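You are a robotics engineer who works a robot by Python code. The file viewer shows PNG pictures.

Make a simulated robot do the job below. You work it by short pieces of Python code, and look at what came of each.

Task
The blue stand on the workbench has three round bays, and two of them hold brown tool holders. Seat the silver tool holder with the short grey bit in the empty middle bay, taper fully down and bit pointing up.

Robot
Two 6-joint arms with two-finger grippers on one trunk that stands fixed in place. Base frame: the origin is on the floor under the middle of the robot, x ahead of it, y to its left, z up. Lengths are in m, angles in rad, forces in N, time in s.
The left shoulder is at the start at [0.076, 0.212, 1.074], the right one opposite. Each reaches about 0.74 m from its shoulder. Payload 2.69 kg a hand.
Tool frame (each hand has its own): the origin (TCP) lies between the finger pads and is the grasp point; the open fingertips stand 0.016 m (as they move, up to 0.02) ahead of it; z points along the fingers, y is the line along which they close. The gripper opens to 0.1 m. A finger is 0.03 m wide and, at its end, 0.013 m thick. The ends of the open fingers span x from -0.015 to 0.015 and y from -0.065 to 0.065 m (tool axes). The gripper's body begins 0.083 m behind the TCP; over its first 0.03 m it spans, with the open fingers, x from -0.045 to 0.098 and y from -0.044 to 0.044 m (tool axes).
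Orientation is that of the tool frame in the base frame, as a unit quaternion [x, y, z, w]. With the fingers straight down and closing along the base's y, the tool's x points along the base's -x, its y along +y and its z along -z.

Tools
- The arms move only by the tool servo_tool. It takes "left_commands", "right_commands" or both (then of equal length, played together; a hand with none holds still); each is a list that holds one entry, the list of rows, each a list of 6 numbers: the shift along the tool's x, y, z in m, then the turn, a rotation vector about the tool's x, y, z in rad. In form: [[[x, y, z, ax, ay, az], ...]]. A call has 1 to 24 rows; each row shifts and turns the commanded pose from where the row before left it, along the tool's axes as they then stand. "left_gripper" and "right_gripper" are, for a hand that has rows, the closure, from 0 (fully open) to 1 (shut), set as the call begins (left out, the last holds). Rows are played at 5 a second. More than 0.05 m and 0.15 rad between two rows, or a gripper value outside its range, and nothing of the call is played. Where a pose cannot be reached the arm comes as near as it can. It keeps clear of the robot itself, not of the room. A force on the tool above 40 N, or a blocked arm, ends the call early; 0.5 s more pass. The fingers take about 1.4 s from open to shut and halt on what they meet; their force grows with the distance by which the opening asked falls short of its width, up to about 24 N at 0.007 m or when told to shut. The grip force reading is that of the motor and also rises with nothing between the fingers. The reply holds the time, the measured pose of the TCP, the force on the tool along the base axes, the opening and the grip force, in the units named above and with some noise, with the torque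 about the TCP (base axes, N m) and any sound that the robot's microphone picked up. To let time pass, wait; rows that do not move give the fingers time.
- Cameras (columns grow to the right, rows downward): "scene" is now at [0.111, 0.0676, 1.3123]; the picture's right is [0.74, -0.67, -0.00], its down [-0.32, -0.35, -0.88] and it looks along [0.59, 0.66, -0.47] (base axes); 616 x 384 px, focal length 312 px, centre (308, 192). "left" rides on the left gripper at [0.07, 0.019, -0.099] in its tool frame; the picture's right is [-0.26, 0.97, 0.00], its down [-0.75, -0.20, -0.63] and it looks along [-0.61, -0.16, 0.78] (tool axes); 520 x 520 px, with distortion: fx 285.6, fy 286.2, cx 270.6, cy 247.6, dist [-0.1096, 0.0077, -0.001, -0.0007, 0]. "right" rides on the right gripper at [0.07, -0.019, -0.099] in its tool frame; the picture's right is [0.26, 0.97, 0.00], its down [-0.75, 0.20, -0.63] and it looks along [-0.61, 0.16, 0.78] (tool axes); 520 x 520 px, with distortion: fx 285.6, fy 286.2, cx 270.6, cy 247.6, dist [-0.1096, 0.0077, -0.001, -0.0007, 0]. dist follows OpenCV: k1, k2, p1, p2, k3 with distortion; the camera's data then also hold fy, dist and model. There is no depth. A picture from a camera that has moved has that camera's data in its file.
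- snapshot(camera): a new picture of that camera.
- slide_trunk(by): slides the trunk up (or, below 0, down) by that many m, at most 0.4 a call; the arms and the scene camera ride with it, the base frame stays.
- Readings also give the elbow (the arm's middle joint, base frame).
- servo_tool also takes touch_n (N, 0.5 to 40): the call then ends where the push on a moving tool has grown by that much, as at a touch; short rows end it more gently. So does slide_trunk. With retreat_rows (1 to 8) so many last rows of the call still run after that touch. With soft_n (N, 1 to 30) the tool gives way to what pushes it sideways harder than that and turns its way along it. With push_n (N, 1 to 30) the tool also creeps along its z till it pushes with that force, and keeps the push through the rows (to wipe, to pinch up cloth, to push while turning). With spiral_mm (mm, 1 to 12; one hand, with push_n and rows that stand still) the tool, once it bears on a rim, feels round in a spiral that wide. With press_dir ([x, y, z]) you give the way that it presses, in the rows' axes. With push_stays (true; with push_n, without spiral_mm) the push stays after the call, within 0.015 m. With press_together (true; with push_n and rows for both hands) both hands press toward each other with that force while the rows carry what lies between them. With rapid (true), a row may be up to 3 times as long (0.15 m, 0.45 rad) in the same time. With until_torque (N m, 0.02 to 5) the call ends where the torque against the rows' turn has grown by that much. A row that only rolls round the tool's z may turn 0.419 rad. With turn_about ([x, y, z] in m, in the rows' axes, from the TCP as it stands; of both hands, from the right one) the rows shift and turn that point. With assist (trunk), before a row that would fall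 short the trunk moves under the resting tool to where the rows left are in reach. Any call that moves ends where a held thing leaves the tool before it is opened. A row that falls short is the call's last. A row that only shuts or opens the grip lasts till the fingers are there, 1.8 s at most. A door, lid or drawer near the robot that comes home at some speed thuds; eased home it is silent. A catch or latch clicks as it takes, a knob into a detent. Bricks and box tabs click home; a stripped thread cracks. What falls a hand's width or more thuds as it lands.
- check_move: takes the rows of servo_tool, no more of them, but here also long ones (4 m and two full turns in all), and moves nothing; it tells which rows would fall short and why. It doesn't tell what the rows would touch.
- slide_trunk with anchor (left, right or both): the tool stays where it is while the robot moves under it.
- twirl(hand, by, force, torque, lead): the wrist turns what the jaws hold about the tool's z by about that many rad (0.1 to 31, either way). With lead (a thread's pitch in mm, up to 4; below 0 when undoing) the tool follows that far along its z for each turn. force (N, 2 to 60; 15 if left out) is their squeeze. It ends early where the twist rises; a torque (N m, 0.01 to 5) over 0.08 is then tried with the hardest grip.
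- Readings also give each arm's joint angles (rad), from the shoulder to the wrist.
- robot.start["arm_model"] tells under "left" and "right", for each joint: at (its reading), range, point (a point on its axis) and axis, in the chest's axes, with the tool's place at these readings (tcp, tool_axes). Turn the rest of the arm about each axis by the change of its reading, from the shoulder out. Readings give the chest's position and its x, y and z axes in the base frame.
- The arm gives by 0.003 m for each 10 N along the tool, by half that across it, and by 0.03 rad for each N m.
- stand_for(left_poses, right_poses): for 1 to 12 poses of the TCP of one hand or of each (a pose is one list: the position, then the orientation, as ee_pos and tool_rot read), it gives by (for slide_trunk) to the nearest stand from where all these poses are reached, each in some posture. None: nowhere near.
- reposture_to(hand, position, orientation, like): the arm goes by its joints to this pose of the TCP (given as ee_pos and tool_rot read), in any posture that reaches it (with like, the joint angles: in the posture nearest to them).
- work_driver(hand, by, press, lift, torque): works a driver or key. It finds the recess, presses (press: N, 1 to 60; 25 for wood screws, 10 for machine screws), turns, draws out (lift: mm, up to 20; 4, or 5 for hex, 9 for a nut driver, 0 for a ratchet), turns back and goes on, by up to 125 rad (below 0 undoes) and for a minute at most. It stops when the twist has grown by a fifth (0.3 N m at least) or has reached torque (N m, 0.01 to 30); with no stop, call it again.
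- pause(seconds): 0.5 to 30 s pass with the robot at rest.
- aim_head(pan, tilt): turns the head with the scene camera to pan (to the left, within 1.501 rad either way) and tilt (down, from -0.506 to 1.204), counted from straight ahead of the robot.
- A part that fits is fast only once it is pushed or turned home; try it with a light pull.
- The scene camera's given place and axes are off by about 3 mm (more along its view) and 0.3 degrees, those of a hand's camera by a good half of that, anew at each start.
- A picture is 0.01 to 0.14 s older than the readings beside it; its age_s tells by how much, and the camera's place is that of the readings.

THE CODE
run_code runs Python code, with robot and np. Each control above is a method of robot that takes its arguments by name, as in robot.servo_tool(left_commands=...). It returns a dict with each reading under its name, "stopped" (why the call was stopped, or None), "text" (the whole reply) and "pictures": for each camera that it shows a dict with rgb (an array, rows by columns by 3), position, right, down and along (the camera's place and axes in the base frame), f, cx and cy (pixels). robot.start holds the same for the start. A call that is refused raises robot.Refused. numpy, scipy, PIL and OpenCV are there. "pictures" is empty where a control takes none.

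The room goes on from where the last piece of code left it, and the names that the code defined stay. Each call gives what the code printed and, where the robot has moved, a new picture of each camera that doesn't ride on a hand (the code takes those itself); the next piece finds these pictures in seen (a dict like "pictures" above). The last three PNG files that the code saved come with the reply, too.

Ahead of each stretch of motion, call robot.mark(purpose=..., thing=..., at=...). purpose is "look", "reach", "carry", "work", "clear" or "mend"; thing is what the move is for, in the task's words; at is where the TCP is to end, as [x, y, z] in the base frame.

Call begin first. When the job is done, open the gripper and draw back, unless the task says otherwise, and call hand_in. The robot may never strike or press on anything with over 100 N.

Request:
begin()

```text
The code runs in /workdir/runs/start0.
clock: 0.0
left_ee_pos: [0.2571, 0.2793, 1.1382]
left_tool_rot: [0.0, 1.0, 0.0, 0.0]
left_force: [0.0, 0.5, -0.6]
left_ft_torque: [-0.01, 0.04, -0.02]
left_finger_gap: 0.1
left_gripper_force: 0.1
left_joint angles: [0.346, 2.492, 0.0, 1.876, -0.595, 1.649, -2.855]
left_elbow: [0.0458, 0.3865, 1.3017]
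right_ee_pos: [0.4114, -0.5699, 1.0952]
right_tool_rot: [0.001, 1.0, 0.0, 0.0]
right_force: [0.0, -0.6, -0.7]
right_ft_torque: [-0.02, 0.02, 0.0]
right_finger_gap: 0.0998
right_gripper_force: 0.0
right_joint angles: [1.81, 1.077, 0.0, 0.052, 0.058, -2.0, -0.726]
right_elbow: [0.2806, -0.3755, 1.2294]
trunk travel left (down, up): [-0.631, 0.309]
chest position: [-0.0006, -0.0011, 1.0729]
chest axes: [[1.0, 0.0, -0.0001], [0.0, 1.0, 0.0001], [0.0001, -0.0001, 1.0]]
head pan, tilt: [0.838, 0.492]
at 0 s; pictures: scene
```

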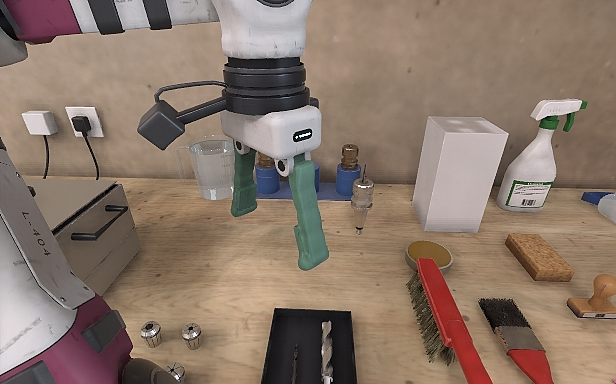

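```python
from PIL import Image
import json
print({k:v for k,v in robot.start.items() if k not in('pictures','text')})
def save(p,name,s=2):
    im=Image.fromarray(p['rgb']); im=im.resize((im.width*s,im.height*s),Image.LANCZOS); im.save(name)
P={}
for c in ['scene','left','right']:
    r=robot.snapshot(camera=c)
    p=r['pictures'][c]; P[c]=p
    print(c,{k:v for k,v in p.items() if k!='rgb'})
    save(p,c+'0.png')
```

```text
{'stopped': None, 'clock': 0.0, 'left_ee_pos': [0.2571, 0.2793, 1.1382], 'left_tool_rot': [0.0, 1.0, 0.0, 0.0], 'left_force': [0.0, 0.5, -0.6], 'left_ft_torque': [-0.01, 0.04, -0.02], 'left_finger_gap': 0.1, 'left_gripper_force': 0.1, 'left_joint angles': [0.346, 2.492, 0.0, 1.876, -0.595, 1.649, -2.855], 'left_elbow': [0.0458, 0.3865, 1.3017], 'right_ee_pos': [0.4114, -0.5699, 1.0952], 'right_tool_rot': [0.001, 1.0, 0.0, 0.0], 'right_force': [0.0, -0.6, -0.7], 'right_ft_torque': [-0.02, 0.02, 0.0], 'right_finger_gap': 0.0998, 'right_gripper_force': 0.0, 'right_joint angles': [1.81, 1.077, 0.0, 0.052, 0.058, -2.0, -0.726], 'right_elbow': [0.2806, -0.3755, 1.2294], 'trunk travel left (down, up)': [-0.631, 0.309], 'chest position': [-0.0006, -0.0011, 1.0729], 'chest axes': [[1.0, 0.0, -0.0001], [0.0, 1.0, 0.0001], [0.0001, -0.0001, 1.0]], 'head pan, tilt': [0.838, 0.492], 'arm_model': {'left': {'at': [0.34592, 2.49268, 0.0, 1.87693, -0.59428, 1.64951, -2.85623], 'range': [[-1.15192, 2.96706], [-0.40143, 2.56563], [0.0, 0.0], [0.03491, 2.51327], [-2.86234, 2.86234], [-2.00713, 2.00713], [-3.00197, 3.00197]], 'point': [[0.0699, 0.1481, 0.0001], [0.0763, 0.212, 0.0011], [0.0593, 0.265, 0.067], [0.0454, 0.386, 0.2297], [0.12, 0.3802, 0.2584], [0.2571, 0.2806, 0.271], [0.2571, 0.2806, 0.216]], 'axis': [[0.0, -0.9554, -0.2955], [0.9407, -0.1002, 0.324], [0.0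, 0.0, 0.0], [0.2756, 0.7824, -0.5584], [-0.9565, 0.2808, -0.0787], [0.2817, 0.9595, -0.0002], [-0.0001, 0.0003, 1.0]], 'slides': [False, False, False, False, False, False, False], 'tcp': [0.2571, 0.2806, 0.066], 'tool_axes': [[-1.0, 0.0001, -0.0001], [0.0001, 1.0, -0.0003], [0.0001, -0.0003, -1.0]]}, 'right': {'at': [1.80991, 1.07634, 0.0, 0.05253, 0.0576, -2.0005, -0.72553], 'range': [[-1.15192, 2.96706], [-0.40143, 2.56563], [0.0, 0.0], [0.03491, 2.51327], [-2.86234, 2.86234], [-2.00713, 2.00713], [-3.00197, 3.00197]], 'point': [[0.0699, -0.1479, 0.0001], [0.0883, -0.2052, 0.0225], [0.1481, -0.2587, 0.0543], [0.2812, -0.3755, 0.1541], [0.3399, -0.4298, 0.1605], [0.4109, -0.5689, 0.2272], [0.4109, -0.5689, 0.1722]], 'axis': [[0.0, -0.9553, 0.2956], [0.237, -0.2872, -0.9281], [0.0, 0.0, 0.0], [-0.6807, -0.7307, 0.0522], [0.6797, -0.6035, 0.4169], [-0.6639, -0.7479, -0.0001], [0.0004, -0.0002, -1.0]], 'slides': [False, False, False, False, False, False, False], 'tcp': [0.411, -0.5689, 0.0222], 'tool_axes': [[-1.0, 0.0005, -0.0004], [0.0005, 1.0, -0.0002], [0.0004, -0.0002, -1.0]]}}}
scene {'position': array([0.111 , 0.0676, 1.3123]), 'right': array([ 7.436e-01, -6.686e-01, -1.000e-04]), 'down': array([-0.3164, -0.3518, -0.881 ]), 'along': array([ 0.589 ,  0.6552, -0.4731]), 'f': 312.2, 'cx': 308.0, 'cy': 192.0, 'age_s': 0.027}
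left {'position': array([0.1873, 0.298 , 1.2385]), 'right': array([0.2585, 0.9661, 0.002 ]), 'down': array([ 0.75  , -0.202 ,  0.6299]), 'along': array([ 0.609 , -0.1614, -0.7766]), 'f': 285.6, 'cx': 270.6, 'cy': 247.6, 'fy': 286.2, 'dist': array([-0.1096,  0.0077, -0.001 , -0.0007,  0.    ]), 'model': 'radial', 'age_s': 0.025}
right {'position': array([ 0.3407, -0.586 ,  1.1959]), 'right': array([-2.577e-01,  9.662e-01, -8.000e-04]), 'down': array([0.7488, 0.2002, 0.6319]), 'along': array([ 0.6107,  0.1622, -0.7751]), 'f': 285.6, 'cx': 270.6, 'cy': 247.6, 'fy': 286.2, 'dist': array([-0.1096,  0.0077, -0.001 , -0.0007,  0.    ]), 'model': 'radial', 'age_s': 0.04}
at 0 s; pictures: scene0.png, left0.png, right0.png
```

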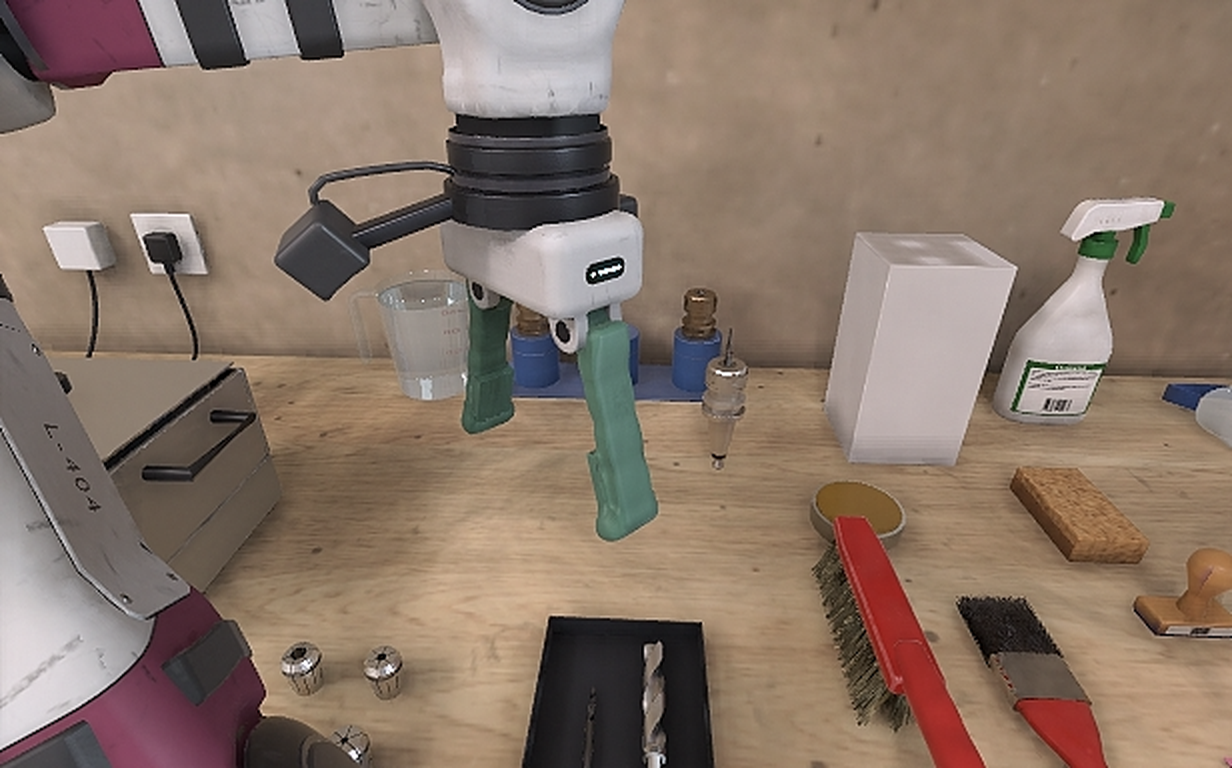

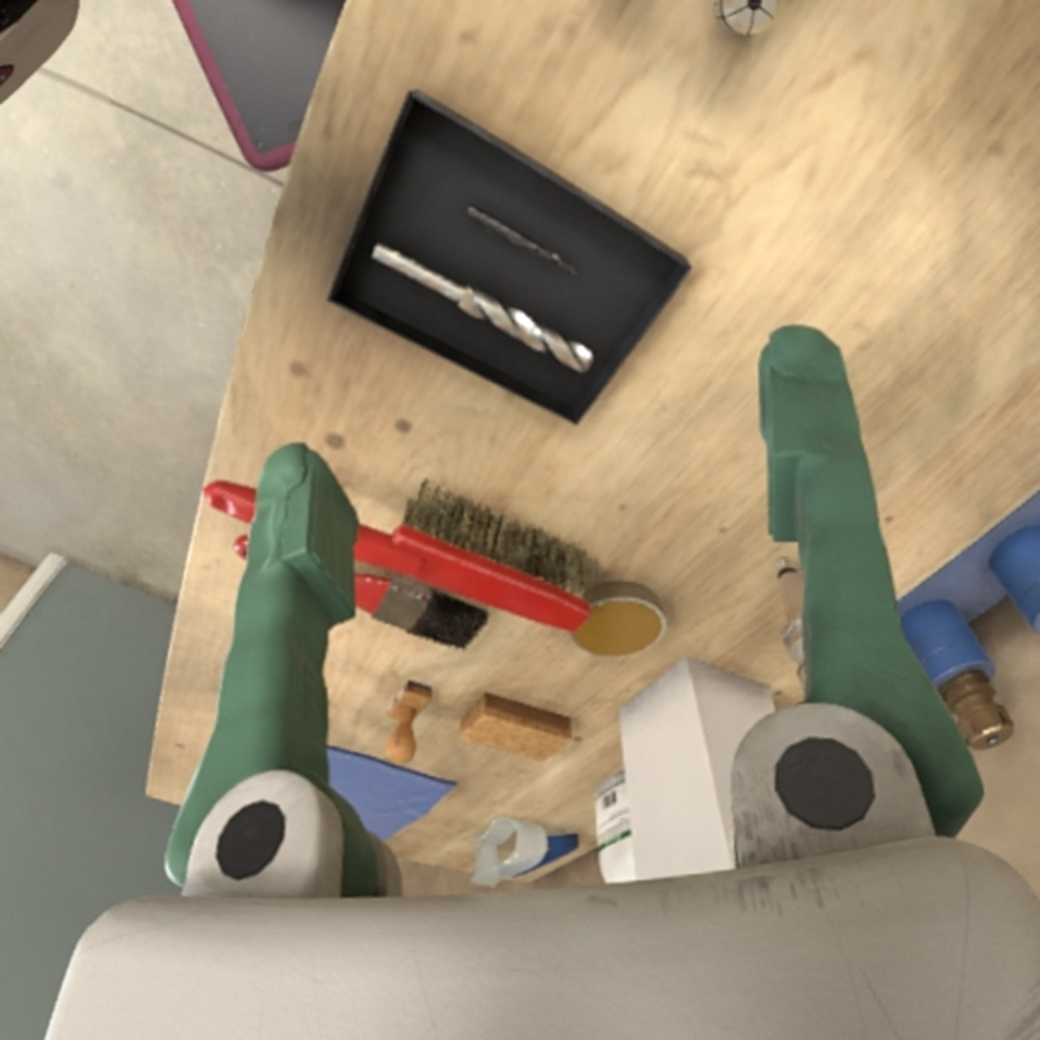

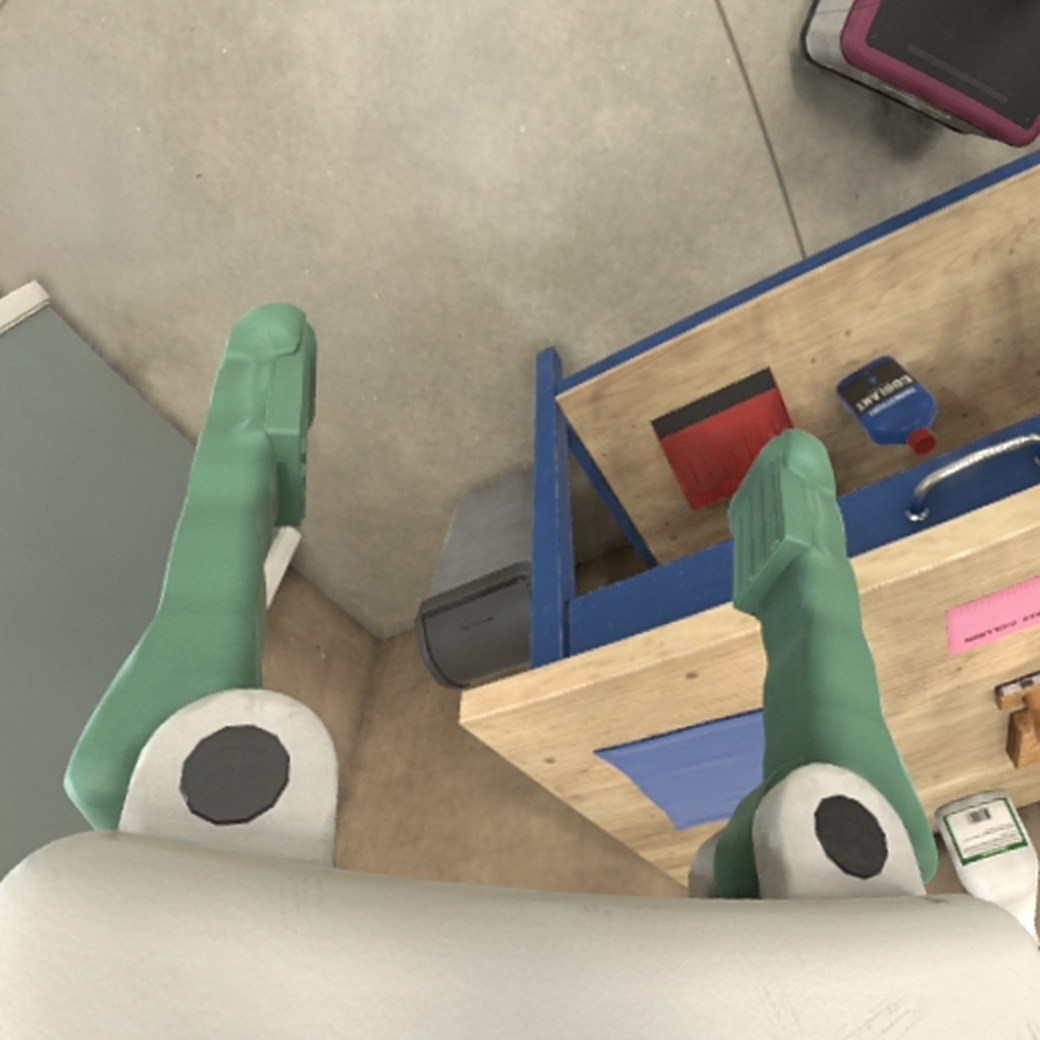

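```python
import cv2
from PIL import ImageDraw
from scipy.spatial.transform import Rotation as Rot
def crop(p,box,name,s=8,grid=10):
    im=Image.fromarray(p['rgb']).crop(box); im=im.resize((im.width*s,im.height*s),Image.BICUBIC)
    d=ImageDraw.Draw(im)
    for x in range((box[0]//grid+1)*grid,box[2],grid):
        X=(x-box[0]+.5)*s; d.line([(X,0),(X,8)],fill='yellow'); d.text((X+2,8),str(x),fill='yellow')
    for y in range((box[1]//grid+1)*grid,box[3],grid):
        Y=(y-box[1]+.5)*s; d.line([(0,Y),(8,Y)],fill='yellow'); d.text((10,Y-4),str(y),fill='yellow')
    im.save(name); return im
def ray(p,u,v):
    fy=p.get('fy',p['f'])
    if 'dist' in p:
        K=np.array([[p['f'],0,p['cx']],[0,fy,p['cy']],[0,0,1]])
        x,y=cv2.undistortPointsIter(np.array([[[u,v]]],float),K,np.array(p['dist'],float),None,None,(3,100,1e-9))[0,0]
    else: x,y=(u-p['cx'])/p['f'],(v-p['cy'])/fy
    d=x*np.array(p['right'])+y*np.array(p['down'])+np.array(p['along'])
    return np.array(p['position']),d/np.linalg.norm(d)
def proj(p,X):
    X=np.atleast_2d(X)-p['position']
    c=np.stack([X@p['right'],X@p['down'],X@p['along']],1)
    x,y=c[:,0]/c[:,2],c[:,1]/c[:,2]
    if 'dist' in p:
        k1,k2,p1,p2,k3=p['dist']; r2=x*x+y*y; f=1+k1*r2+k2*r2*r2+k3*r2**3
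        x,y=x*f+2*p1*x*y+p2*(r2+2*x*x),y*f+p1*(r2+2*y*y)+2*p2*x*y
    return np.stack([x*p['f']+p['cx'],y*p.get('fy',p['f'])+p['cy']],1)
def tri(*obs):
    A=np.zeros((3,3));b=np.zeros(3);R=[ray(*o) for o in obs]
    for o,d in R:
        M=np.eye(3)-np.outer(d,d);A+=M;b+=M@o
    X=np.linalg.solve(A,b)
    return X,[round(float(np.linalg.norm(np.cross(X-o,d))),4) for o,d in R]
def onz(p,u,v,z):
    o,d=ray(p,u,v); return o+d*(z-o[2])/d[2]
np.set_printoptions(precision=4,suppress=True)
crop(P['scene'],(240,130,400,250),'a.png',8)
crop(P['left'],(370,230,520,390),'b.png',7)
S=P['scene'];L=P['left']
print('tray corner',tri((S,274.5,308.5),(L,345,133)))
print('tray corner2',tri((S,351,311),(L,288.5,211)))
print('stud',tri((S,358.5,232),(L,390.5,280)))
print('box corner',tri((S,425,231),(L,344,329)))
print('box corner',tri((S,477.5,232),(L,310,354)))
print('brown top',tri((S,350,146),(L,495,368)))
```

```text
tray corner (array([0.2976, 0.3517, 0.9299]), [0.0001, 0.0001])
tray corner2 (array([0.38  , 0.2708, 0.9289]), [0.0013, 0.0013])
stud (array([0.5566, 0.403 , 0.9194]), [0.0018, 0.0018])
box corner (array([0.6818, 0.3162, 0.9102]), [0.0001, 0.0001])
box corner (array([0.7582, 0.2357, 0.9111]), [0.0024, 0.0024])
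brown top (array([0.6739, 0.54  , 1.046 ]), [0.0033, 0.0033])
at 0 s; pictures: a.png, b.png
```

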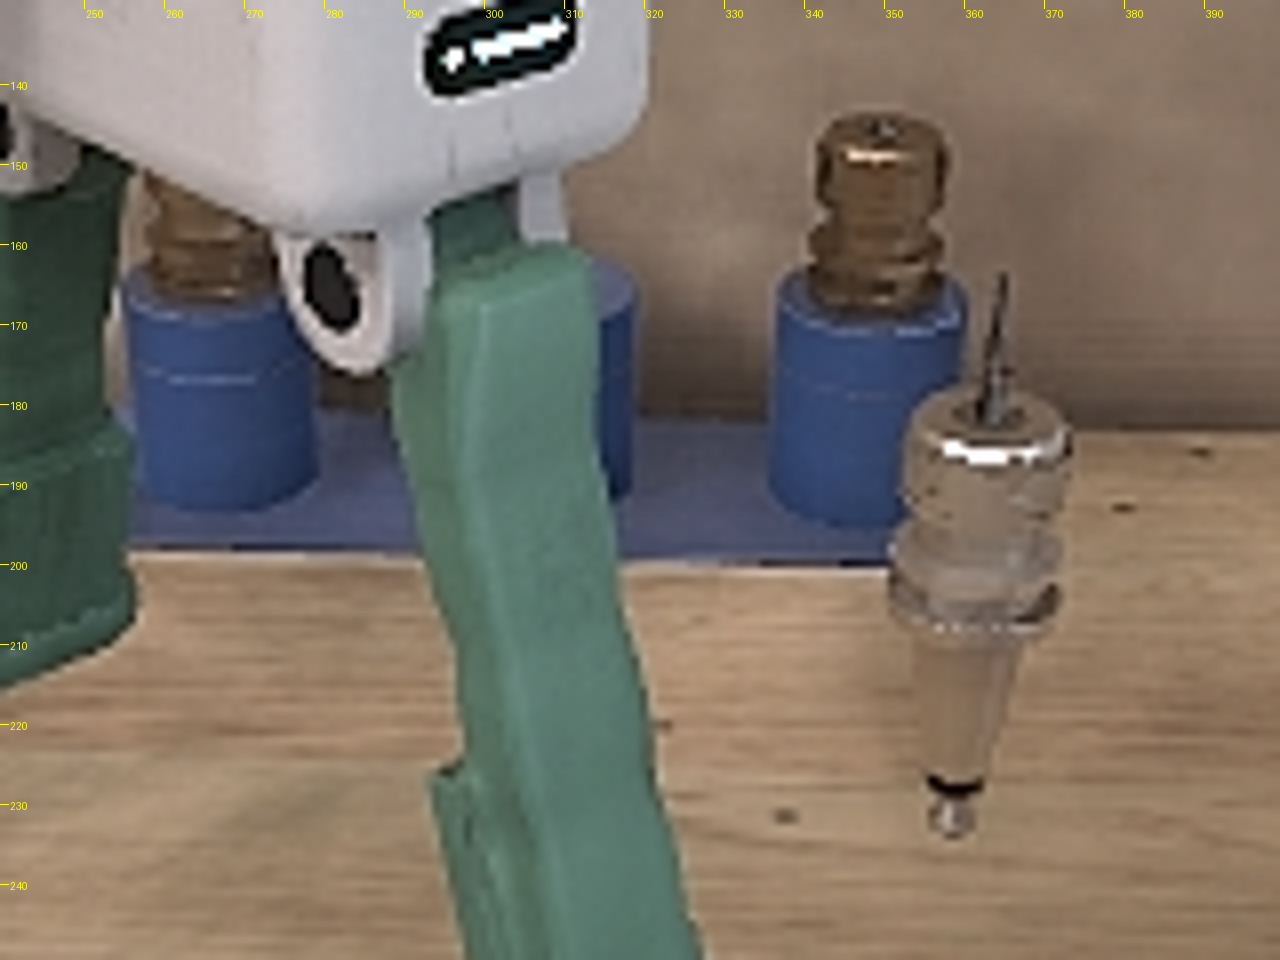

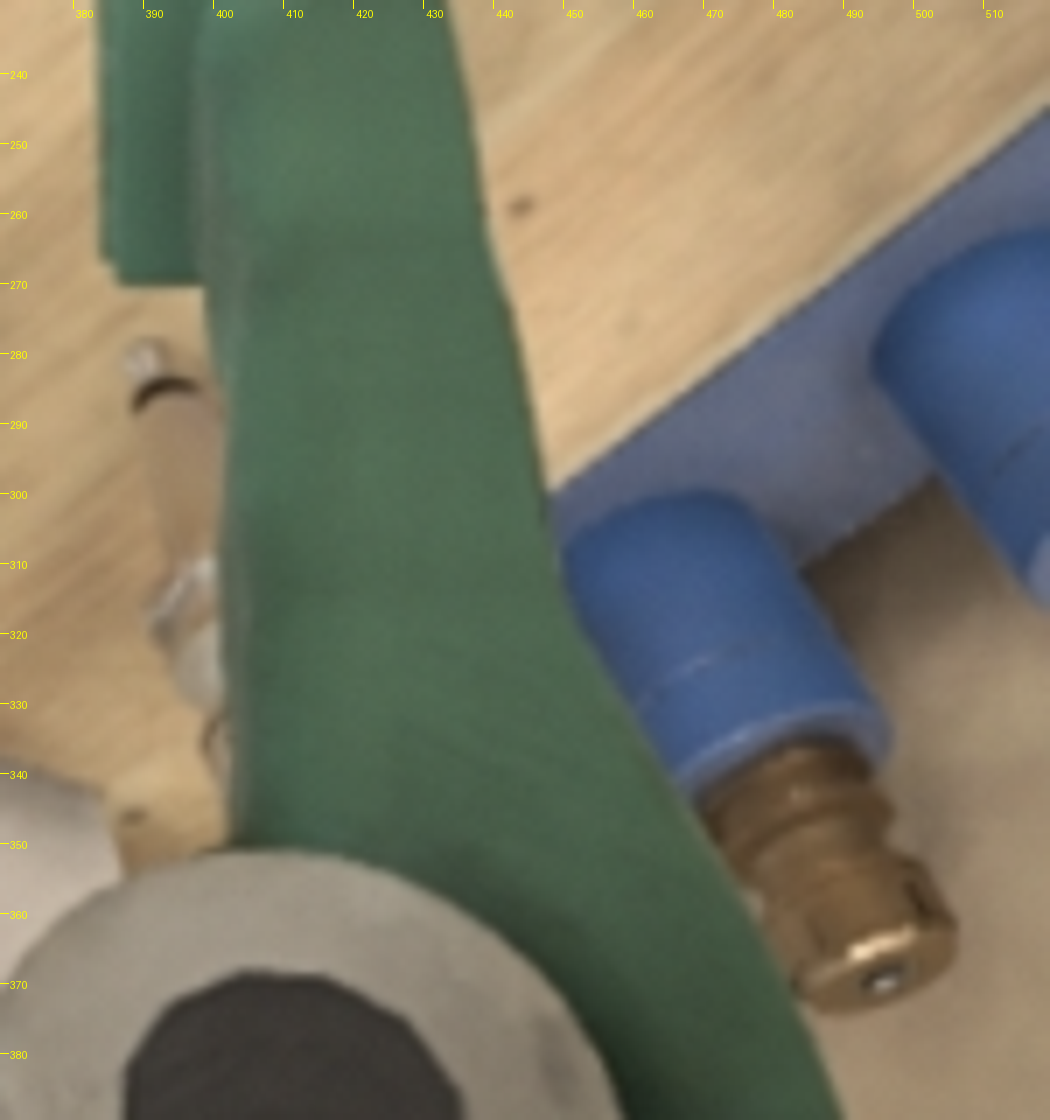

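```python
print('knot',tri((S,337.5,231.5),(L,444,259)), tri((S,322,220),(L,444,259)))
print('knot',tri((S,379.8,193),(L,388.7,346)))
print('stud',tri((S,358.3,231.8),(L,390,280.5)))
print('brown top',tri((S,350,145.7),(L,495.5,369.5)))
for z in [0.905,0.91,0.915,0.92]:
    X=onz(S,358.3,232,z); print(z,X,onz(L,390,280.3,z))
X=onz(S,358.3,232,0.915)
for h in [0,0.02,0.04,0.06,0.07,0.08,0.09,0.1,0.11,0.12,0.13,0.14,0.15,0.16,0.17]:
    Y=np.array([X[0],X[1],0.91+h]); print(h,proj(S,Y),proj(L,Y), 'mm/px',(Y-S['position'])@S['along']/S['f']*1000)
for uv in [(256,198.5),(350,200.5),(285,181.5),(330,182),(380,183),(130,178)]:
    print(uv,onz(S,*uv,0.91))
for uv in [(448,299.5),(519,244.5)]:
    print(uv,onz(L,*uv,0.91))
print('box top',[tri((S,*a),(L,*b)) for a,b in [((425,231),(344,329))]])
crop(S,(400,90,616,260),'a.png',5)
crop(S,(160,110,280,220),'b.png',8)
```

```text
knot (array([0.6823, 0.5717, 0.7754]), [0.0018, 0.0018]) (array([0.5288, 0.486 , 0.9224]), [0.0012, 0.0012])
knot (array([0.5655, 0.3672, 1.0273]), [0.0, 0.0])
stud (array([0.5534, 0.401 , 0.9227]), [0.0016, 0.0016])
brown top (array([0.6727, 0.5389, 1.0482]), [0.0025, 0.0025])
0.905 [0.5755 0.4168 0.905 ] [0.5708 0.4064 0.905 ]
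0.91 [0.5698 0.4125 0.91  ] [0.5651 0.4047 0.91  ]
0.915 [0.5641 0.4082 0.915 ] [0.5593 0.4031 0.915 ]
0.92 [0.5584 0.4039 0.92  ] [0.5536 0.4015 0.92  ]
0 [[358.1117 233.8662]] [[392.0802 279.5378]] mm/px 2.179284843727689
0.02 [[358.8175 226.2574]] [[395.9762 288.3415]] mm/px 2.148977348532301
0.04 [[359.5435 218.4309]] [[400.0889 297.7091]] mm/px 2.1186698533369133
0.06 [[360.2906 210.3772]] [[404.4311 307.6864]] mm/px 2.0883623581415263
0.07 [[360.6723 206.2621]] [[406.6924 312.919 ]] mm/px 2.0732086105438325
0.08 [[361.0597 202.0864]] [[409.0158 318.3225]] mm/px 2.0580548629461384
0.09 [[361.4528 197.8487]] [[411.4027 323.9036]] mm/px 2.042901115348445
0.1 [[361.8517 193.5477]] [[413.8546 329.6689]] mm/px 2.0277473677507514
0.11 [[362.2567 189.1819]] [[416.3727 335.6251]] mm/px 2.0125936201530568
0.12 [[362.6678 184.7499]] [[418.958 341.779]] mm/px 1.9974398725553637
0.13 [[363.0852 180.2501]] [[421.6114 348.1374]] mm/px 1.9822861249576693
0.14 [[363.5091 175.681 ]] [[424.3333 354.7068]] mm/px 1.9671323773599756
0.15 [[363.9395 171.0409]] [[427.124  361.4939]] mm/px 1.951978629762282
0.16 [[364.3766 166.3282]] [[429.9833 368.5046]] mm/px 1.9368248821645884
0.17 [[364.8207 161.5413]] [[432.9102 375.7448]] mm/px 1.9216711345668944
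(256, 198.5) [0.4864 0.6891 0.91  ]
(350, 200.5) [0.6617 0.5173 0.91  ]
(285, 181.5) [0.6053 0.7174 0.91  ]
(330, 182) [0.7002 0.6277 0.91  ]
(380, 183) [0.8025 0.5269 0.91  ]
(130, 178) [0.2773 1.044  0.91  ]
(448, 299.5) [0.6499 0.5149 0.91  ]
(519, 244.5) [0.5445 0.6222 0.91  ]
box top [(array([0.6818, 0.3162, 0.9102]), [0.0001, 0.0001])]
at 0 s; pictures: a.png, b.png
```

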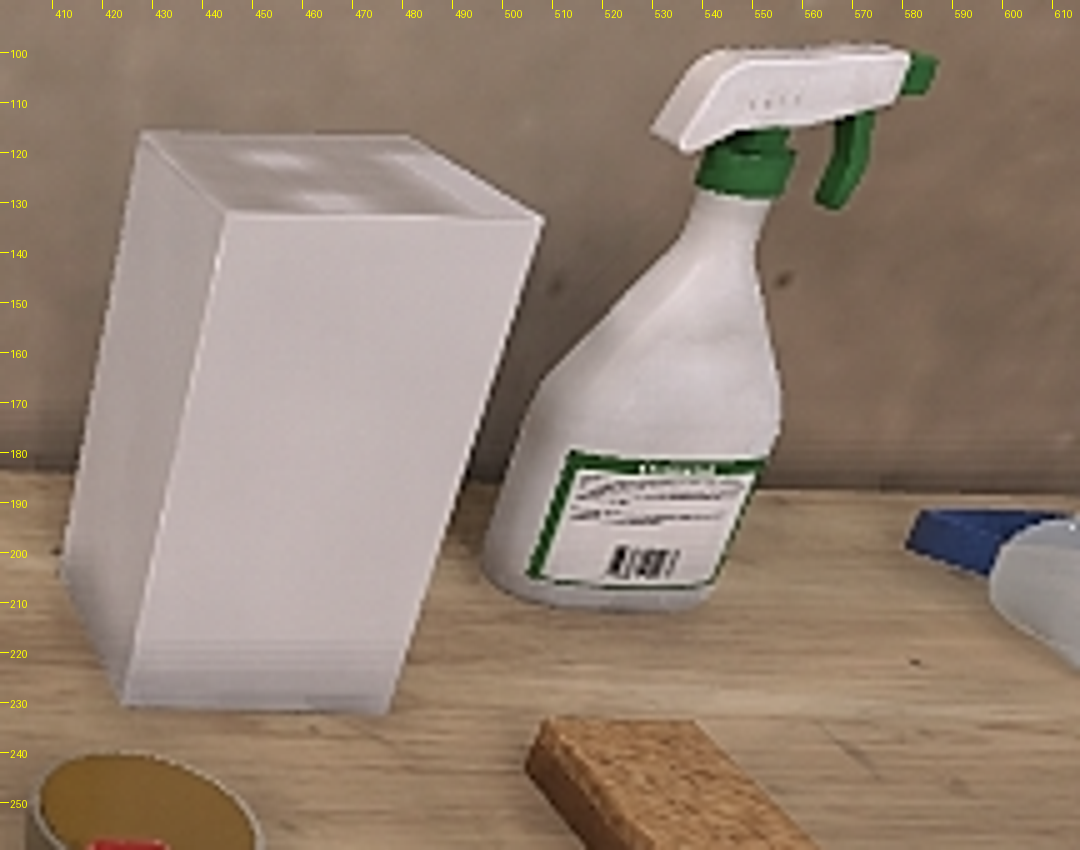

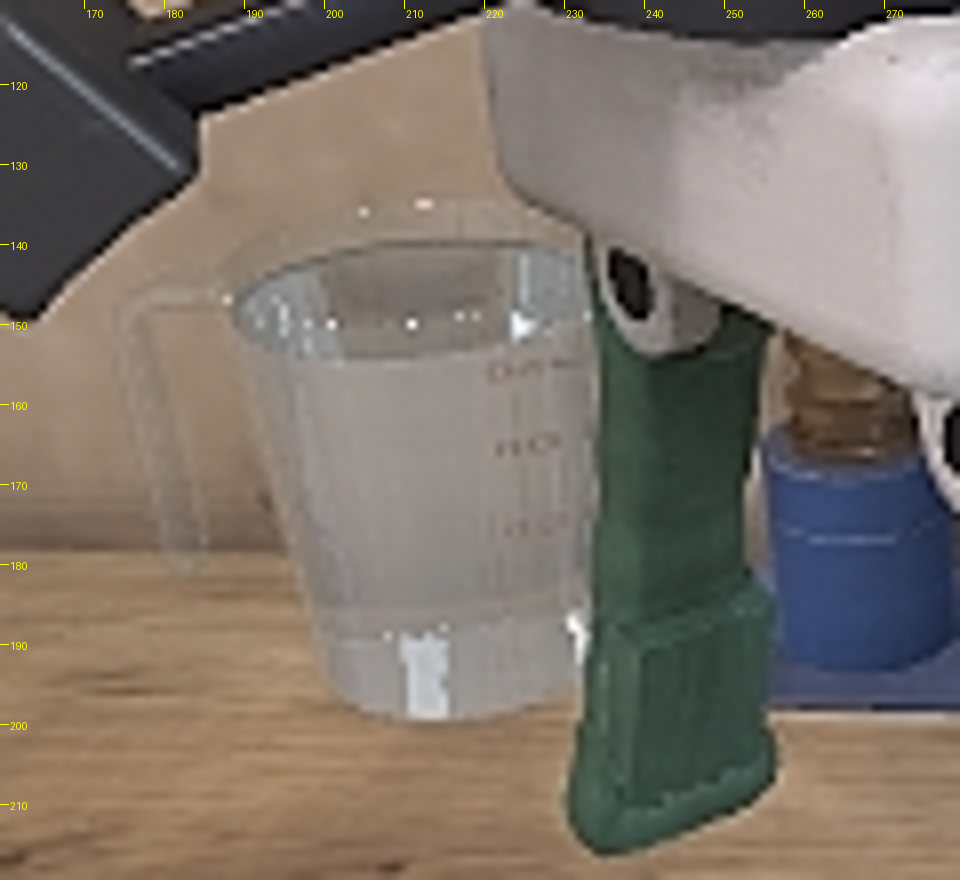

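```python
from scipy.optimize import least_squares
AM=robot.start['arm_model']['left']
chest=np.array(robot.start['chest position'])
def fk(q,ch=None,pts=False):
    ch=chest if ch is None else ch
    R=np.eye(3);t=np.zeros(3);out=[]
    for i in range(7):
        p=np.array(AM['point'][i]);a=np.array(AM['axis'][i])
        out.append(R@p+t+ch)
        if np.linalg.norm(a)<.5: continue
        Ri=Rot.from_rotvec(a/np.linalg.norm(a)*(q[i]-AM['at'][i])).as_matrix()
        t=R@(p-Ri@p)+t;R=R@Ri
    X=R@np.array(AM['tcp'])+t+ch; M=R@np.array(AM['tool_axes']).T
    return (X,M,np.array(out)) if pts else (X,M)
idx=[0,1,3,4,5,6]
lo=np.array(AM['range'])[idx,0];hi=np.array(AM['range'])[idx,1]
def full(x): q=np.zeros(7);q[idx]=x;return q
def ik(X,M,q0,ch=None):
    def f(x):
        Y,N=fk(full(x),ch); return np.r_[Y-X,0.2*Rot.from_matrix(N@M.T).as_rotvec()]
    s=least_squares(f,np.clip(np.array(q0)[idx],lo+1e-4,hi-1e-4),bounds=(lo,hi))
    return full(s.x),np.linalg.norm(s.fun)
def ori(yaw,pitch,roll=0):
    y,p=np.radians([yaw,pitch])
    z=np.array([np.cos(y)*np.cos(p),np.sin(y)*np.cos(p),-np.sin(p)])
    x=np.array([np.cos(y)*np.sin(p),np.sin(y)*np.sin(p),np.cos(p)])
    return np.stack([x,np.cross(z,x),z],1)@Rot.from_rotvec([0,0,np.radians(roll)]).as_matrix()
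def allik(X,M,ch=None,n=40):
    rs=np.random.RandomState(0);sol=[]
    for k in range(n):
        q,e=ik(X,M,full(rs.uniform(lo,hi)),ch)
        if e<1e-3 and not any(np.abs(q-s).max()<.05 for s in sol): sol.append(q)
    return sol
q0=np.array(robot.start['left_joint angles'])
print(fk(q0))
for uv in [(138,250),(95,300),(430,262),(420,262),(485,384)]: print(uv,onz(S,*uv,0.915))
for name,X in [('hold',[0.56,0.405,1.03]),('above',[0.595,0.617,1.13]),('seat',[0.595,0.617,1.04])]:
  for yaw in [25,40]:
    for pitch in [15,30]:
        for q in allik(np.array(X),ori(yaw,pitch),n=20):
            pts=fk(q,pts=True)[2]
            print(name,yaw,pitch,q.round(2),'elbow',pts[3].round(2),'wrist',pts[5].round(2))
```

```text
(array([0.2568, 0.2797, 1.139 ]), array([[-1.    , -0.0015,  0.0015],
       [-0.0015,  1.    , -0.0007],
       [-0.0015, -0.0007, -1.    ]]))
(138, 250) [0.1892 0.6628 0.915 ]
(95, 300) [0.0968 0.5731 0.915 ]
(430, 262) [0.59   0.2542 0.915 ]
(420, 262) [0.5759 0.2669 0.915 ]
(485, 384) [0.4304 0.091  0.915 ]
hold 25 15 [ 0.54  1.11  0.    1.99 -2.79  1.36  0.82] elbow [0.2  0.46 0.99] wrist [0.38 0.32 1.08]
hold 25 15 [ 0.53  0.57  0.    2.05 -0.1  -1.45 -2.54] elbow [0.24 0.35 0.88] wrist [0.38 0.32 1.08]
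hold 25 30 [ 0.69  0.66  0.    2.    0.15 -1.76 -2.54] elbow [0.27 0.36 0.93] wrist [0.4  0.33 1.13]
hold 25 30 [ 0.7   1.11  0.    1.82 -2.56  1.55  0.67] elbow [0.23 0.45 1.01] wrist [0.4  0.33 1.13]
hold 40 15 [ 0.65  0.37  0.    1.89 -0.47 -1.52 -2.54] elbow [0.28 0.29 0.88] wrist [0.41 0.28 1.08]
hold 40 30 [ 0.8   0.47  0.    1.85 -0.24 -1.84 -2.55] elbow [0.31 0.31 0.92] wrist [0.42 0.29 1.13]
above 25 15 [ 0.84  1.32  0.    0.9  -2.14  0.79 -0.05] elbow [0.21 0.47 1.08] wrist [0.42 0.53 1.18]
above 25 15 [ 0.79  1.15  0.    1.29  0.59 -0.97 -2.76] elbow [0.24 0.45 1.03] wrist [0.42 0.53 1.18]
above 25 30 [ 1.17  1.26  0.    0.62 -2.31  1.11 -0.23] elbow [0.25 0.44 1.12] wrist [0.43 0.54 1.23]
above 25 30 [ 1.1   1.09  0.    1.01  0.61 -1.28 -3.  ] elbow [0.28 0.42 1.08] wrist [0.43 0.54 1.23]
above 25 30 [-1.15  2.56  0.    0.6   0.5   0.52 -0.72] elbow [0.23 0.4  1.2 ] wrist [0.43 0.54 1.23]
above 40 15 [ 0.91  1.25  0.    1.07 -2.65  1.    0.39] elbow [0.23 0.46 1.07] wrist [0.44 0.49 1.18]
above 40 15 [ 0.89  1.    0.    1.24  0.16 -1.12 -2.57] elbow [0.27 0.42 1.02] wrist [0.44 0.49 1.18]
above 40 30 [ 1.15  0.98  0.    0.99  0.25 -1.33 -2.77] elbow [0.3  0.4  1.07] wrist [0.46 0.5  1.23]
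above 40 30 [ 1.18  1.2   0.    0.78 -2.66  1.21  0.14] elbow [0.26 0.44 1.11] wrist [0.46 0.5  1.23]
seat 25 15 [ 0.59  1.27  0.    0.98 -2.13  0.6   0.04] elbow [0.19 0.47 1.03] wrist [0.42 0.53 1.09]
seat 25 15 [ 0.56  1.08  0.    1.34  0.48 -0.78 -2.63] elbow [0.21 0.45 0.98] wrist [0.42 0.53 1.09]
seat 25 30 [ 0.83  1.24  0.    0.79 -2.17  0.94 -0.12] elbow [0.23 0.46 1.06] wrist [0.43 0.54 1.14]
seat 25 30 [ 0.78  1.08  0.    1.2   0.65 -1.12 -2.85] elbow [0.25 0.44 1.02] wrist [0.43 0.54 1.14]
seat 40 15 [ 0.67  1.21  0.    1.16 -2.72  0.87  0.57] elbow [0.21 0.46 1.03] wrist [0.44 0.49 1.09]
seat 40 15 [ 0.66  0.93  0.    1.29  0.06 -0.96 -2.41] elbow [0.24 0.42 0.97] wrist [0.44 0.49 1.09]
seat 40 30 [ 0.88  1.19  0.    0.93 -2.58  1.09  0.3 ] elbow [0.24 0.45 1.06] wrist [0.46 0.5  1.14]
seat 40 30 [ 0.85  0.95  0.    1.16  0.28 -1.23 -2.61] elbow [0.27 0.41 1.01] wrist [0.46 0.5  1.14]
at 0 s; pictures: none, as the robot has not moved
```

```python
def jac(q,ch=None):
    X,M=fk(q,ch);J=[]
    for i in idx:
        d=q.copy();d[i]+=1e-5;Y,N=fk(d,ch)
        J.append(np.r_[Y-X,0.2*Rot.from_matrix(N@M.T).as_rotvec()]/1e-5)
    return np.array(J).T
def sv(q):
    J=jac(q);return np.linalg.svd(J)[1][-1]*np.sign(np.linalg.det(J))
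print('start',sv(q0))
for dz in [0.0,0.1,0.2]:
  ch=chest+[0,0,dz]
  for pitch in [20]:
    for name,X,yaws in [('pre',None,[5,20,35]),('hold',[0.56,0.405,1.03],[5,20,35]),('above',[0.595,0.617,1.13],[25,40]),('seat',[0.595,0.617,1.04],[25,40])]:
      for yaw in yaws:
        M=ori(yaw,pitch)
        XX=np.array(X) if X else np.array([0.56,0.405,1.03])-0.08*M[:,2]
        for q in allik(XX,M,ch,n=14):
            pts=fk(q,ch,pts=True)[2]
            print(dz,name,yaw,pitch,q.round(2),'elbow',pts[3].round(2),'sv %.3f'%sv(q))
```

```text
start 0.07500190712047956
0.0 pre 20 20 [ 0.5   1.48  0.    2.2  -2.41  1.4   1.06] elbow [0.15 0.49 1.07] sv -0.045
0.0 pre 20 20 [ 0.5   0.8   0.    2.43  0.2  -1.8  -2.4 ] elbow [0.22 0.4  0.92] sv 0.037
0.0 pre 20 20 [-0.38  2.28  0.    2.35  0.17 -0.95 -0.87] elbow [0.13 0.43 1.24] sv -0.047
0.0 pre 35 20 [ 0.73  0.32  0.    2.23 -0.44 -1.92 -2.76] elbow [0.29 0.27 0.89] sv 0.065
0.0 pre 35 20 [ 0.73  1.01  0.    2.26 -2.85  1.99  0.84] elbow [0.25 0.43 1.  ] sv -0.055
0.0 hold 5 20 [ 0.42  1.34  0.    1.76 -2.22  0.88  0.51] elbow [0.16 0.48 1.03] sv -0.059
0.0 hold 5 20 [ 0.39  0.99  0.    2.09  0.51 -1.18 -2.49] elbow [0.19 0.44 0.94] sv 0.063
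0.0 hold 20 20 [ 0.55  1.19  0.    1.91 -2.59  1.29  0.75] elbow [0.2  0.47 1.01] sv -0.072
0.0 hold 20 20 [ 0.54  0.69  0.    2.08  0.12 -1.5  -2.53] elbow [0.24 0.38 0.9 ] sv 0.069
0.0 hold 35 20 [ 0.67  0.46  0.    1.95 -0.28 -1.62 -2.57] elbow [0.28 0.31 0.89] sv 0.082
0.0 above 25 20 [ 0.93  1.3   0.    0.83 -2.17  0.91 -0.11] elbow [0.23 0.46 1.09] sv -0.055
0.0 above 25 20 [ 0.88  1.14  0.    1.23  0.62 -1.08 -2.84] elbow [0.25 0.44 1.05] sv 0.064
0.0 above 40 20 [ 0.99  1.24  0.    0.99 -2.63  1.08  0.3 ] elbow [0.24 0.45 1.08] sv -0.070
0.0 above 40 20 [ 0.96  1.    0.    1.19  0.21 -1.2  -2.64] elbow [0.28 0.42 1.04] sv 0.073
0.0 seat 25 20 [ 0.66  1.26  0.    0.93 -2.12  0.72 -0.01] elbow [0.2  0.47 1.04] sv -0.046
0.0 seat 25 20 [ 0.62  1.09  0.    1.31  0.56 -0.89 -2.7 ] elbow [0.22 0.45 0.99] sv 0.070
0.0 seat 40 20 [ 0.73  1.21  0.    1.1  -2.65  0.94  0.48] elbow [0.22 0.46 1.04] sv -0.068
0.0 seat 40 20 [ 0.71  0.94  0.    1.27  0.15 -1.06 -2.48] elbow [0.25 0.42 0.98] sv 0.087
0.1 pre 5 20 [-0.04  1.64  0.    2.12 -2.61  0.67  1.22] elbow [0.09 0.5  1.19] sv -0.037
0.1 pre 5 20 [-0.06  1.05  0.    2.31  0.27 -0.96 -2.26] elbow [0.08 0.46 1.03] sv 0.045
0.1 pre 20 20 [-0.88  2.57  0.    2.23 -0.21 -1.1  -0.29] elbow [0.21 0.39 1.34] sv -0.065
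0.1 pre 20 20 [ 0.23  1.25  0.    2.26 -2.74  1.31  1.06] elbow [0.14 0.48 1.09] sv -0.059
0.1 pre 20 20 [ 0.23  0.51  0.    2.34 -0.08 -1.47 -2.56] elbow [0.16 0.35 0.93] sv 0.058
0.1 pre 35 20 [ 0.41  0.15  0.    2.18 -0.55 -1.54 -2.69] elbow [0.22 0.24 0.92] sv 0.075
0.1 hold 5 20 [ 0.24  1.15  0.    1.75 -2.42  0.72  0.49] elbow [0.15 0.47 1.07] sv -0.052
0.1 hold 5 20 [ 0.22  0.74  0.    2.    0.31 -0.98 -2.63] elbow [0.16 0.4  0.97] sv 0.080
0.1 hold 20 20 [ 0.33  1.01  0.    1.91 -2.81  1.11  0.77] elbow [0.17 0.45 1.04] sv -0.079
0.1 hold 20 20 [ 0.33  0.51  0.    1.98 -0.06 -1.2  -2.56] elbow [0.19 0.34 0.95] sv 0.085
0.1 hold 35 20 [ 0.43  0.33  0.    1.86 -0.42 -1.31 -2.48] elbow [0.22 0.29 0.94] sv 0.085
0.1 above 25 20 [ 0.64  1.26  0.    0.94 -2.12  0.69 -0.01] elbow [0.2  0.47 1.13] sv -0.045
0.1 above 25 20 [ 0.6   1.08  0.    1.31  0.55 -0.87 -2.69] elbow [0.22 0.45 1.09] sv 0.069
0.1 above 40 20 [ 0.71  1.2   0.    1.1  -2.66  0.93  0.49] elbow [0.22 0.46 1.13] sv -0.067
0.1 above 40 20 [ 0.69  0.93  0.    1.27  0.14 -1.04 -2.47] elbow [0.25 0.42 1.07] sv 0.088
0.1 seat 25 20 [ 0.5   1.13  0.    0.89 -2.11  0.49 -0.07] elbow [0.2  0.46 1.09] sv -0.031
0.1 seat 25 20 [ 0.47  0.95  0.    1.24  0.42 -0.67 -2.66] elbow [0.21 0.43 1.04] sv 0.061
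0.1 seat 40 20 [ 0.56  1.1   0.    1.09 -2.78  0.77  0.61] elbow [0.21 0.45 1.09] sv -0.059
0.1 seat 40 20 [ 0.56  0.83  0.    1.18 -0.01 -0.83 -2.35] elbow [0.23 0.41 1.03] sv 0.076
0.2 pre 5 20 [-0.11  1.19  0.    2.   -2.76  0.6   0.87] elbow [0.08 0.48 1.16] sv -0.052
0.2 pre 5 20 [-0.12  0.65  0.    2.13  0.15 -0.78 -2.59] elbow [0.06 0.39 1.04] sv 0.080
0.2 pre 20 20 [ 0.02  0.3   0.    2.13 -0.24 -1.04 -2.61] elbow [0.1 0.3 1. ] sv 0.080
0.2 pre 35 20 [ 0.16  0.04  0.    1.98 -0.66 -1.12 -2.51] elbow [0.14 0.22 0.99] sv 0.073
0.2 hold 5 20 [ 0.14  0.89  0.    1.58 -2.51  0.51  0.28] elbow [0.13 0.43 1.1 ] sv -0.036
0.2 hold 5 20 [ 0.13  0.53  0.    1.79  0.2  -0.7  -2.78] elbow [0.14 0.36 1.03] sv 0.078
0.2 hold 20 20 [ 0.19  0.36  0.    1.74 -0.23 -0.83 -2.52] elbow [0.15 0.31 1.01] sv 0.073
0.2 hold 35 20 [ 0.28  0.23  0.    1.62 -0.59 -0.96 -2.29] elbow [0.18 0.27 1.01] sv 0.069
0.2 above 25 20 [ 0.49  1.12  0.    0.87 -2.1   0.47 -0.09] elbow [0.2  0.46 1.18] sv -0.029
0.2 above 25 20 [ 0.46  0.94  0.    1.22  0.41 -0.64 -2.66] elbow [0.21 0.43 1.14] sv 0.060
0.2 above 40 20 [ 0.55  1.08  0.    1.08 -2.79  0.75  0.62] elbow [0.21 0.45 1.18] sv -0.058
0.2 above 40 20 [ 0.55  0.81  0.    1.17 -0.03 -0.81 -2.34] elbow [0.23 0.4  1.13] sv 0.073
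0.2 seat 25 20 [ 0.48  0.9   0.    0.61 -1.61  0.22 -0.74] elbow [0.21 0.43 1.14] sv -0.014
0.2 seat 25 20 [ 0.45  0.79  0.    0.98  0.32 -0.38 -2.7 ] elbow [0.21 0.4  1.11] sv 0.039
0.2 seat 40 20 [ 0.52  0.69  0.    0.88 -0.28 -0.51 -2.14] elbow [0.23 0.38 1.1 ] sv 0.041
at 0 s; pictures: none, as the robot has not moved
```

```python
seeds=[q0,np.array([0.6,1.1,0,1.4,-2.6,1.2,0.5]),np.array([0.6,0.8,0,1.5,0.1,-1.2,-2.5]),np.array([0.6,1.1,0,1.4,-2.6,1.2,-2.6]),np.array([0.6,0.8,0,1.5,0.1,-1.2,0.6]),np.array([0.6,1.6,0,1.,-1.5,1.2,-2.6]),np.array([0.6,2.0,0,.6,-.6,1.0,-2.9])]
def someik(X,M,ch):
    sol=[]
    for s in seeds:
        q,e=ik(X,M,s,ch)
        if e<1e-3 and not any(np.abs(q-t).max()<.05 for t in sol): sol.append(q)
    return sol
for dz in [0.0,0.15,0.25]:
  ch=chest+[0,0,dz]
  for pitch in [30,40]:
    for name,X,yaws in [('hold',[0.56,0.405,1.03],[5,25]),('above',[0.595,0.617,1.13],[38]),('seat',[0.595,0.617,1.04],[38])]:
      for yaw in yaws:
        M=ori(yaw,pitch,180)
        for q in someik(np.array(X),M,ch):
            pts=fk(q,ch,pts=True)[2]
            print(dz,name,yaw,pitch,q.round(2),'elbow',pts[3].round(2),'sv %.3f'%sv(q))
```

```text
0.0 hold 5 30 [ 0.52  1.02  0.    2.05  0.68 -1.4   0.6 ] elbow [0.21 0.44 0.96] sv 0.061
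0.0 hold 5 30 [ 0.55  1.29  0.    1.67 -2.11  1.13 -2.79] elbow [0.19 0.48 1.03] sv -0.069
0.0 hold 25 30 [ 0.69  0.66  0.    2.    0.15 -1.76  0.6 ] elbow [0.27 0.36 0.93] sv 0.068
0.0 hold 25 30 [ 0.7   1.11  0.    1.82 -2.56  1.55 -2.47] elbow [0.23 0.45 1.01] sv -0.075
0.0 above 38 30 [ 1.14  0.99  0.    1.    0.3  -1.33  0.34] elbow [0.3  0.4  1.07] sv 0.054
0.0 seat 38 30 [ 0.87  1.2   0.    0.92 -2.53  1.06 -2.88] elbow [0.24 0.45 1.06] sv -0.065
0.0 seat 38 30 [ 0.84  0.97  0.    1.18  0.32 -1.21  0.5 ] elbow [0.27 0.42 1.01] sv 0.071
0.0 hold 5 40 [ 0.66  0.99  0.    1.96  0.8  -1.62  0.54] elbow [0.24 0.43 0.98] sv 0.064
0.0 hold 5 40 [ 0.7   1.22  0.    1.55 -2.09  1.39 -2.9 ] elbow [0.22 0.46 1.03] sv -0.075
0.0 hold 25 40 [ 0.79  0.7   0.    1.91  0.3  -1.92  0.61] elbow [0.29 0.37 0.95] sv 0.066
0.0 hold 25 40 [ 0.81  1.08  0.    1.67 -2.48  1.69 -2.57] elbow [0.25 0.44 1.02] sv -0.080
0.0 above 38 40 [ 1.44  0.95  0.    0.57  0.22 -1.33  0.18] elbow [0.32 0.37 1.14] sv 0.022
0.0 seat 38 40 [ 1.04  0.96  0.    0.95  0.36 -1.34  0.36] elbow [0.3  0.4  1.05] sv 0.050
0.15 hold 5 30 [ 0.27  1.04  0.    1.65 -2.35  0.85 -2.84] elbow [0.16 0.45 1.09] sv -0.058
0.15 hold 5 30 [ 0.25  0.69  0.    1.93  0.38 -1.11  0.41] elbow [0.17 0.39 1.02] sv 0.082
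0.15 hold 25 30 [ 0.36  0.43  0.    1.87 -0.1  -1.32  0.58] elbow [0.2  0.32 0.99] sv 0.088
0.15 hold 25 30 [ 0.36  0.88  0.    1.82 -2.83  1.26 -2.44] elbow [0.19 0.43 1.07] sv -0.084
0.15 above 38 30 [ 0.73  1.15  0.    0.95 -2.54  0.95 -2.81] elbow [0.23 0.45 1.17] sv -0.063
0.15 above 38 30 [ 0.71  0.92  0.    1.19  0.28 -1.1   0.57] elbow [0.25 0.42 1.12] sv 0.080
0.15 seat 38 30 [ 0.61  1.05  0.    0.89 -2.6   0.75 -2.77] elbow [0.22 0.44 1.13] sv -0.052
0.15 seat 38 30 [ 0.59  0.81  0.    1.08  0.17 -0.87  0.63] elbow [0.24 0.4  1.08] sv 0.080
0.15 hold 5 40 [ 0.38  1.03  0.    1.57 -2.27  1.08 -2.92] elbow [0.18 0.45 1.1 ] sv -0.071
0.15 hold 5 40 [ 0.35  0.72  0.    1.9   0.5  -1.34  0.39] elbow [0.19 0.39 1.03] sv 0.081
0.15 hold 25 40 [ 0.46  0.49  0.    1.85  0.06 -1.53  0.57] elbow [0.23 0.33 1.01] sv 0.086
0.15 hold 25 40 [ 0.46  0.91  0.    1.72 -2.68  1.39 -2.52] elbow [0.21 0.43 1.08] sv -0.086
0.15 above 38 40 [ 0.91  1.13  0.    0.74 -2.52  1.09 -2.98] elbow [0.25 0.44 1.2 ] sv -0.055
0.15 above 38 40 [ 0.87  0.92  0.    1.02  0.37 -1.24  0.43] elbow [0.28 0.41 1.16] sv 0.059
0.15 seat 38 40 [ 0.75  1.04  0.    0.7  -2.51  0.89 -2.96] elbow [0.25 0.44 1.16] sv -0.051
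0.15 seat 38 40 [ 0.72  0.84  0.    0.97  0.32 -1.04  0.49] elbow [0.27 0.4  1.11] sv 0.063
0.25 hold 5 30 [ 0.17  0.5   0.    1.7   0.28 -0.82  0.27] elbow [0.15 0.35 1.08] sv 0.081
0.25 hold 25 30 [ 0.24  0.31  0.    1.62 -0.24 -0.95  0.64] elbow [0.17 0.29 1.06] sv 0.078
0.25 above 38 30 [ 0.6   1.03  0.    0.87 -2.61  0.73 -2.77] elbow [0.22 0.44 1.23] sv -0.050
0.25 above 38 30 [ 0.58  0.8   0.    1.06  0.15 -0.84  0.64] elbow [0.24 0.4  1.18] sv 0.078
0.25 seat 38 30 [ 0.62  0.89  0.    0.55 -2.6   0.41 -2.9 ] elbow [0.24 0.42 1.2 ] sv -0.025
0.25 seat 38 30 [ 0.6   0.67  0.    0.71 -0.01 -0.51  0.72] elbow [0.25 0.37 1.16] sv 0.047
0.25 hold 5 40 [ 0.25  0.54  0.    1.7   0.37 -1.07  0.25] elbow [0.17 0.35 1.09] sv 0.088
0.25 hold 25 40 [ 0.32  0.73  0.    1.58 -2.85  1.14 -2.57] elbow [0.18 0.4  1.13] sv -0.085
0.25 hold 25 40 [ 0.32  0.36  0.    1.64 -0.07 -1.19  0.56] elbow [0.19 0.31 1.08] sv 0.092
0.25 above 38 40 [ 0.75  1.03  0.    0.68 -2.51  0.87 -2.96] elbow [0.25 0.43 1.25] sv -0.049
0.25 above 38 40 [ 0.71  0.82  0.    0.95  0.31 -1.01  0.49] elbow [0.27 0.4  1.21] sv 0.063
0.25 seat 38 40 [ 0.72  0.71  0.    0.64  0.23 -0.69  0.48] elbow [0.28 0.37 1.19] sv 0.039
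at 0 s; pictures: none, as the robot has not moved
```

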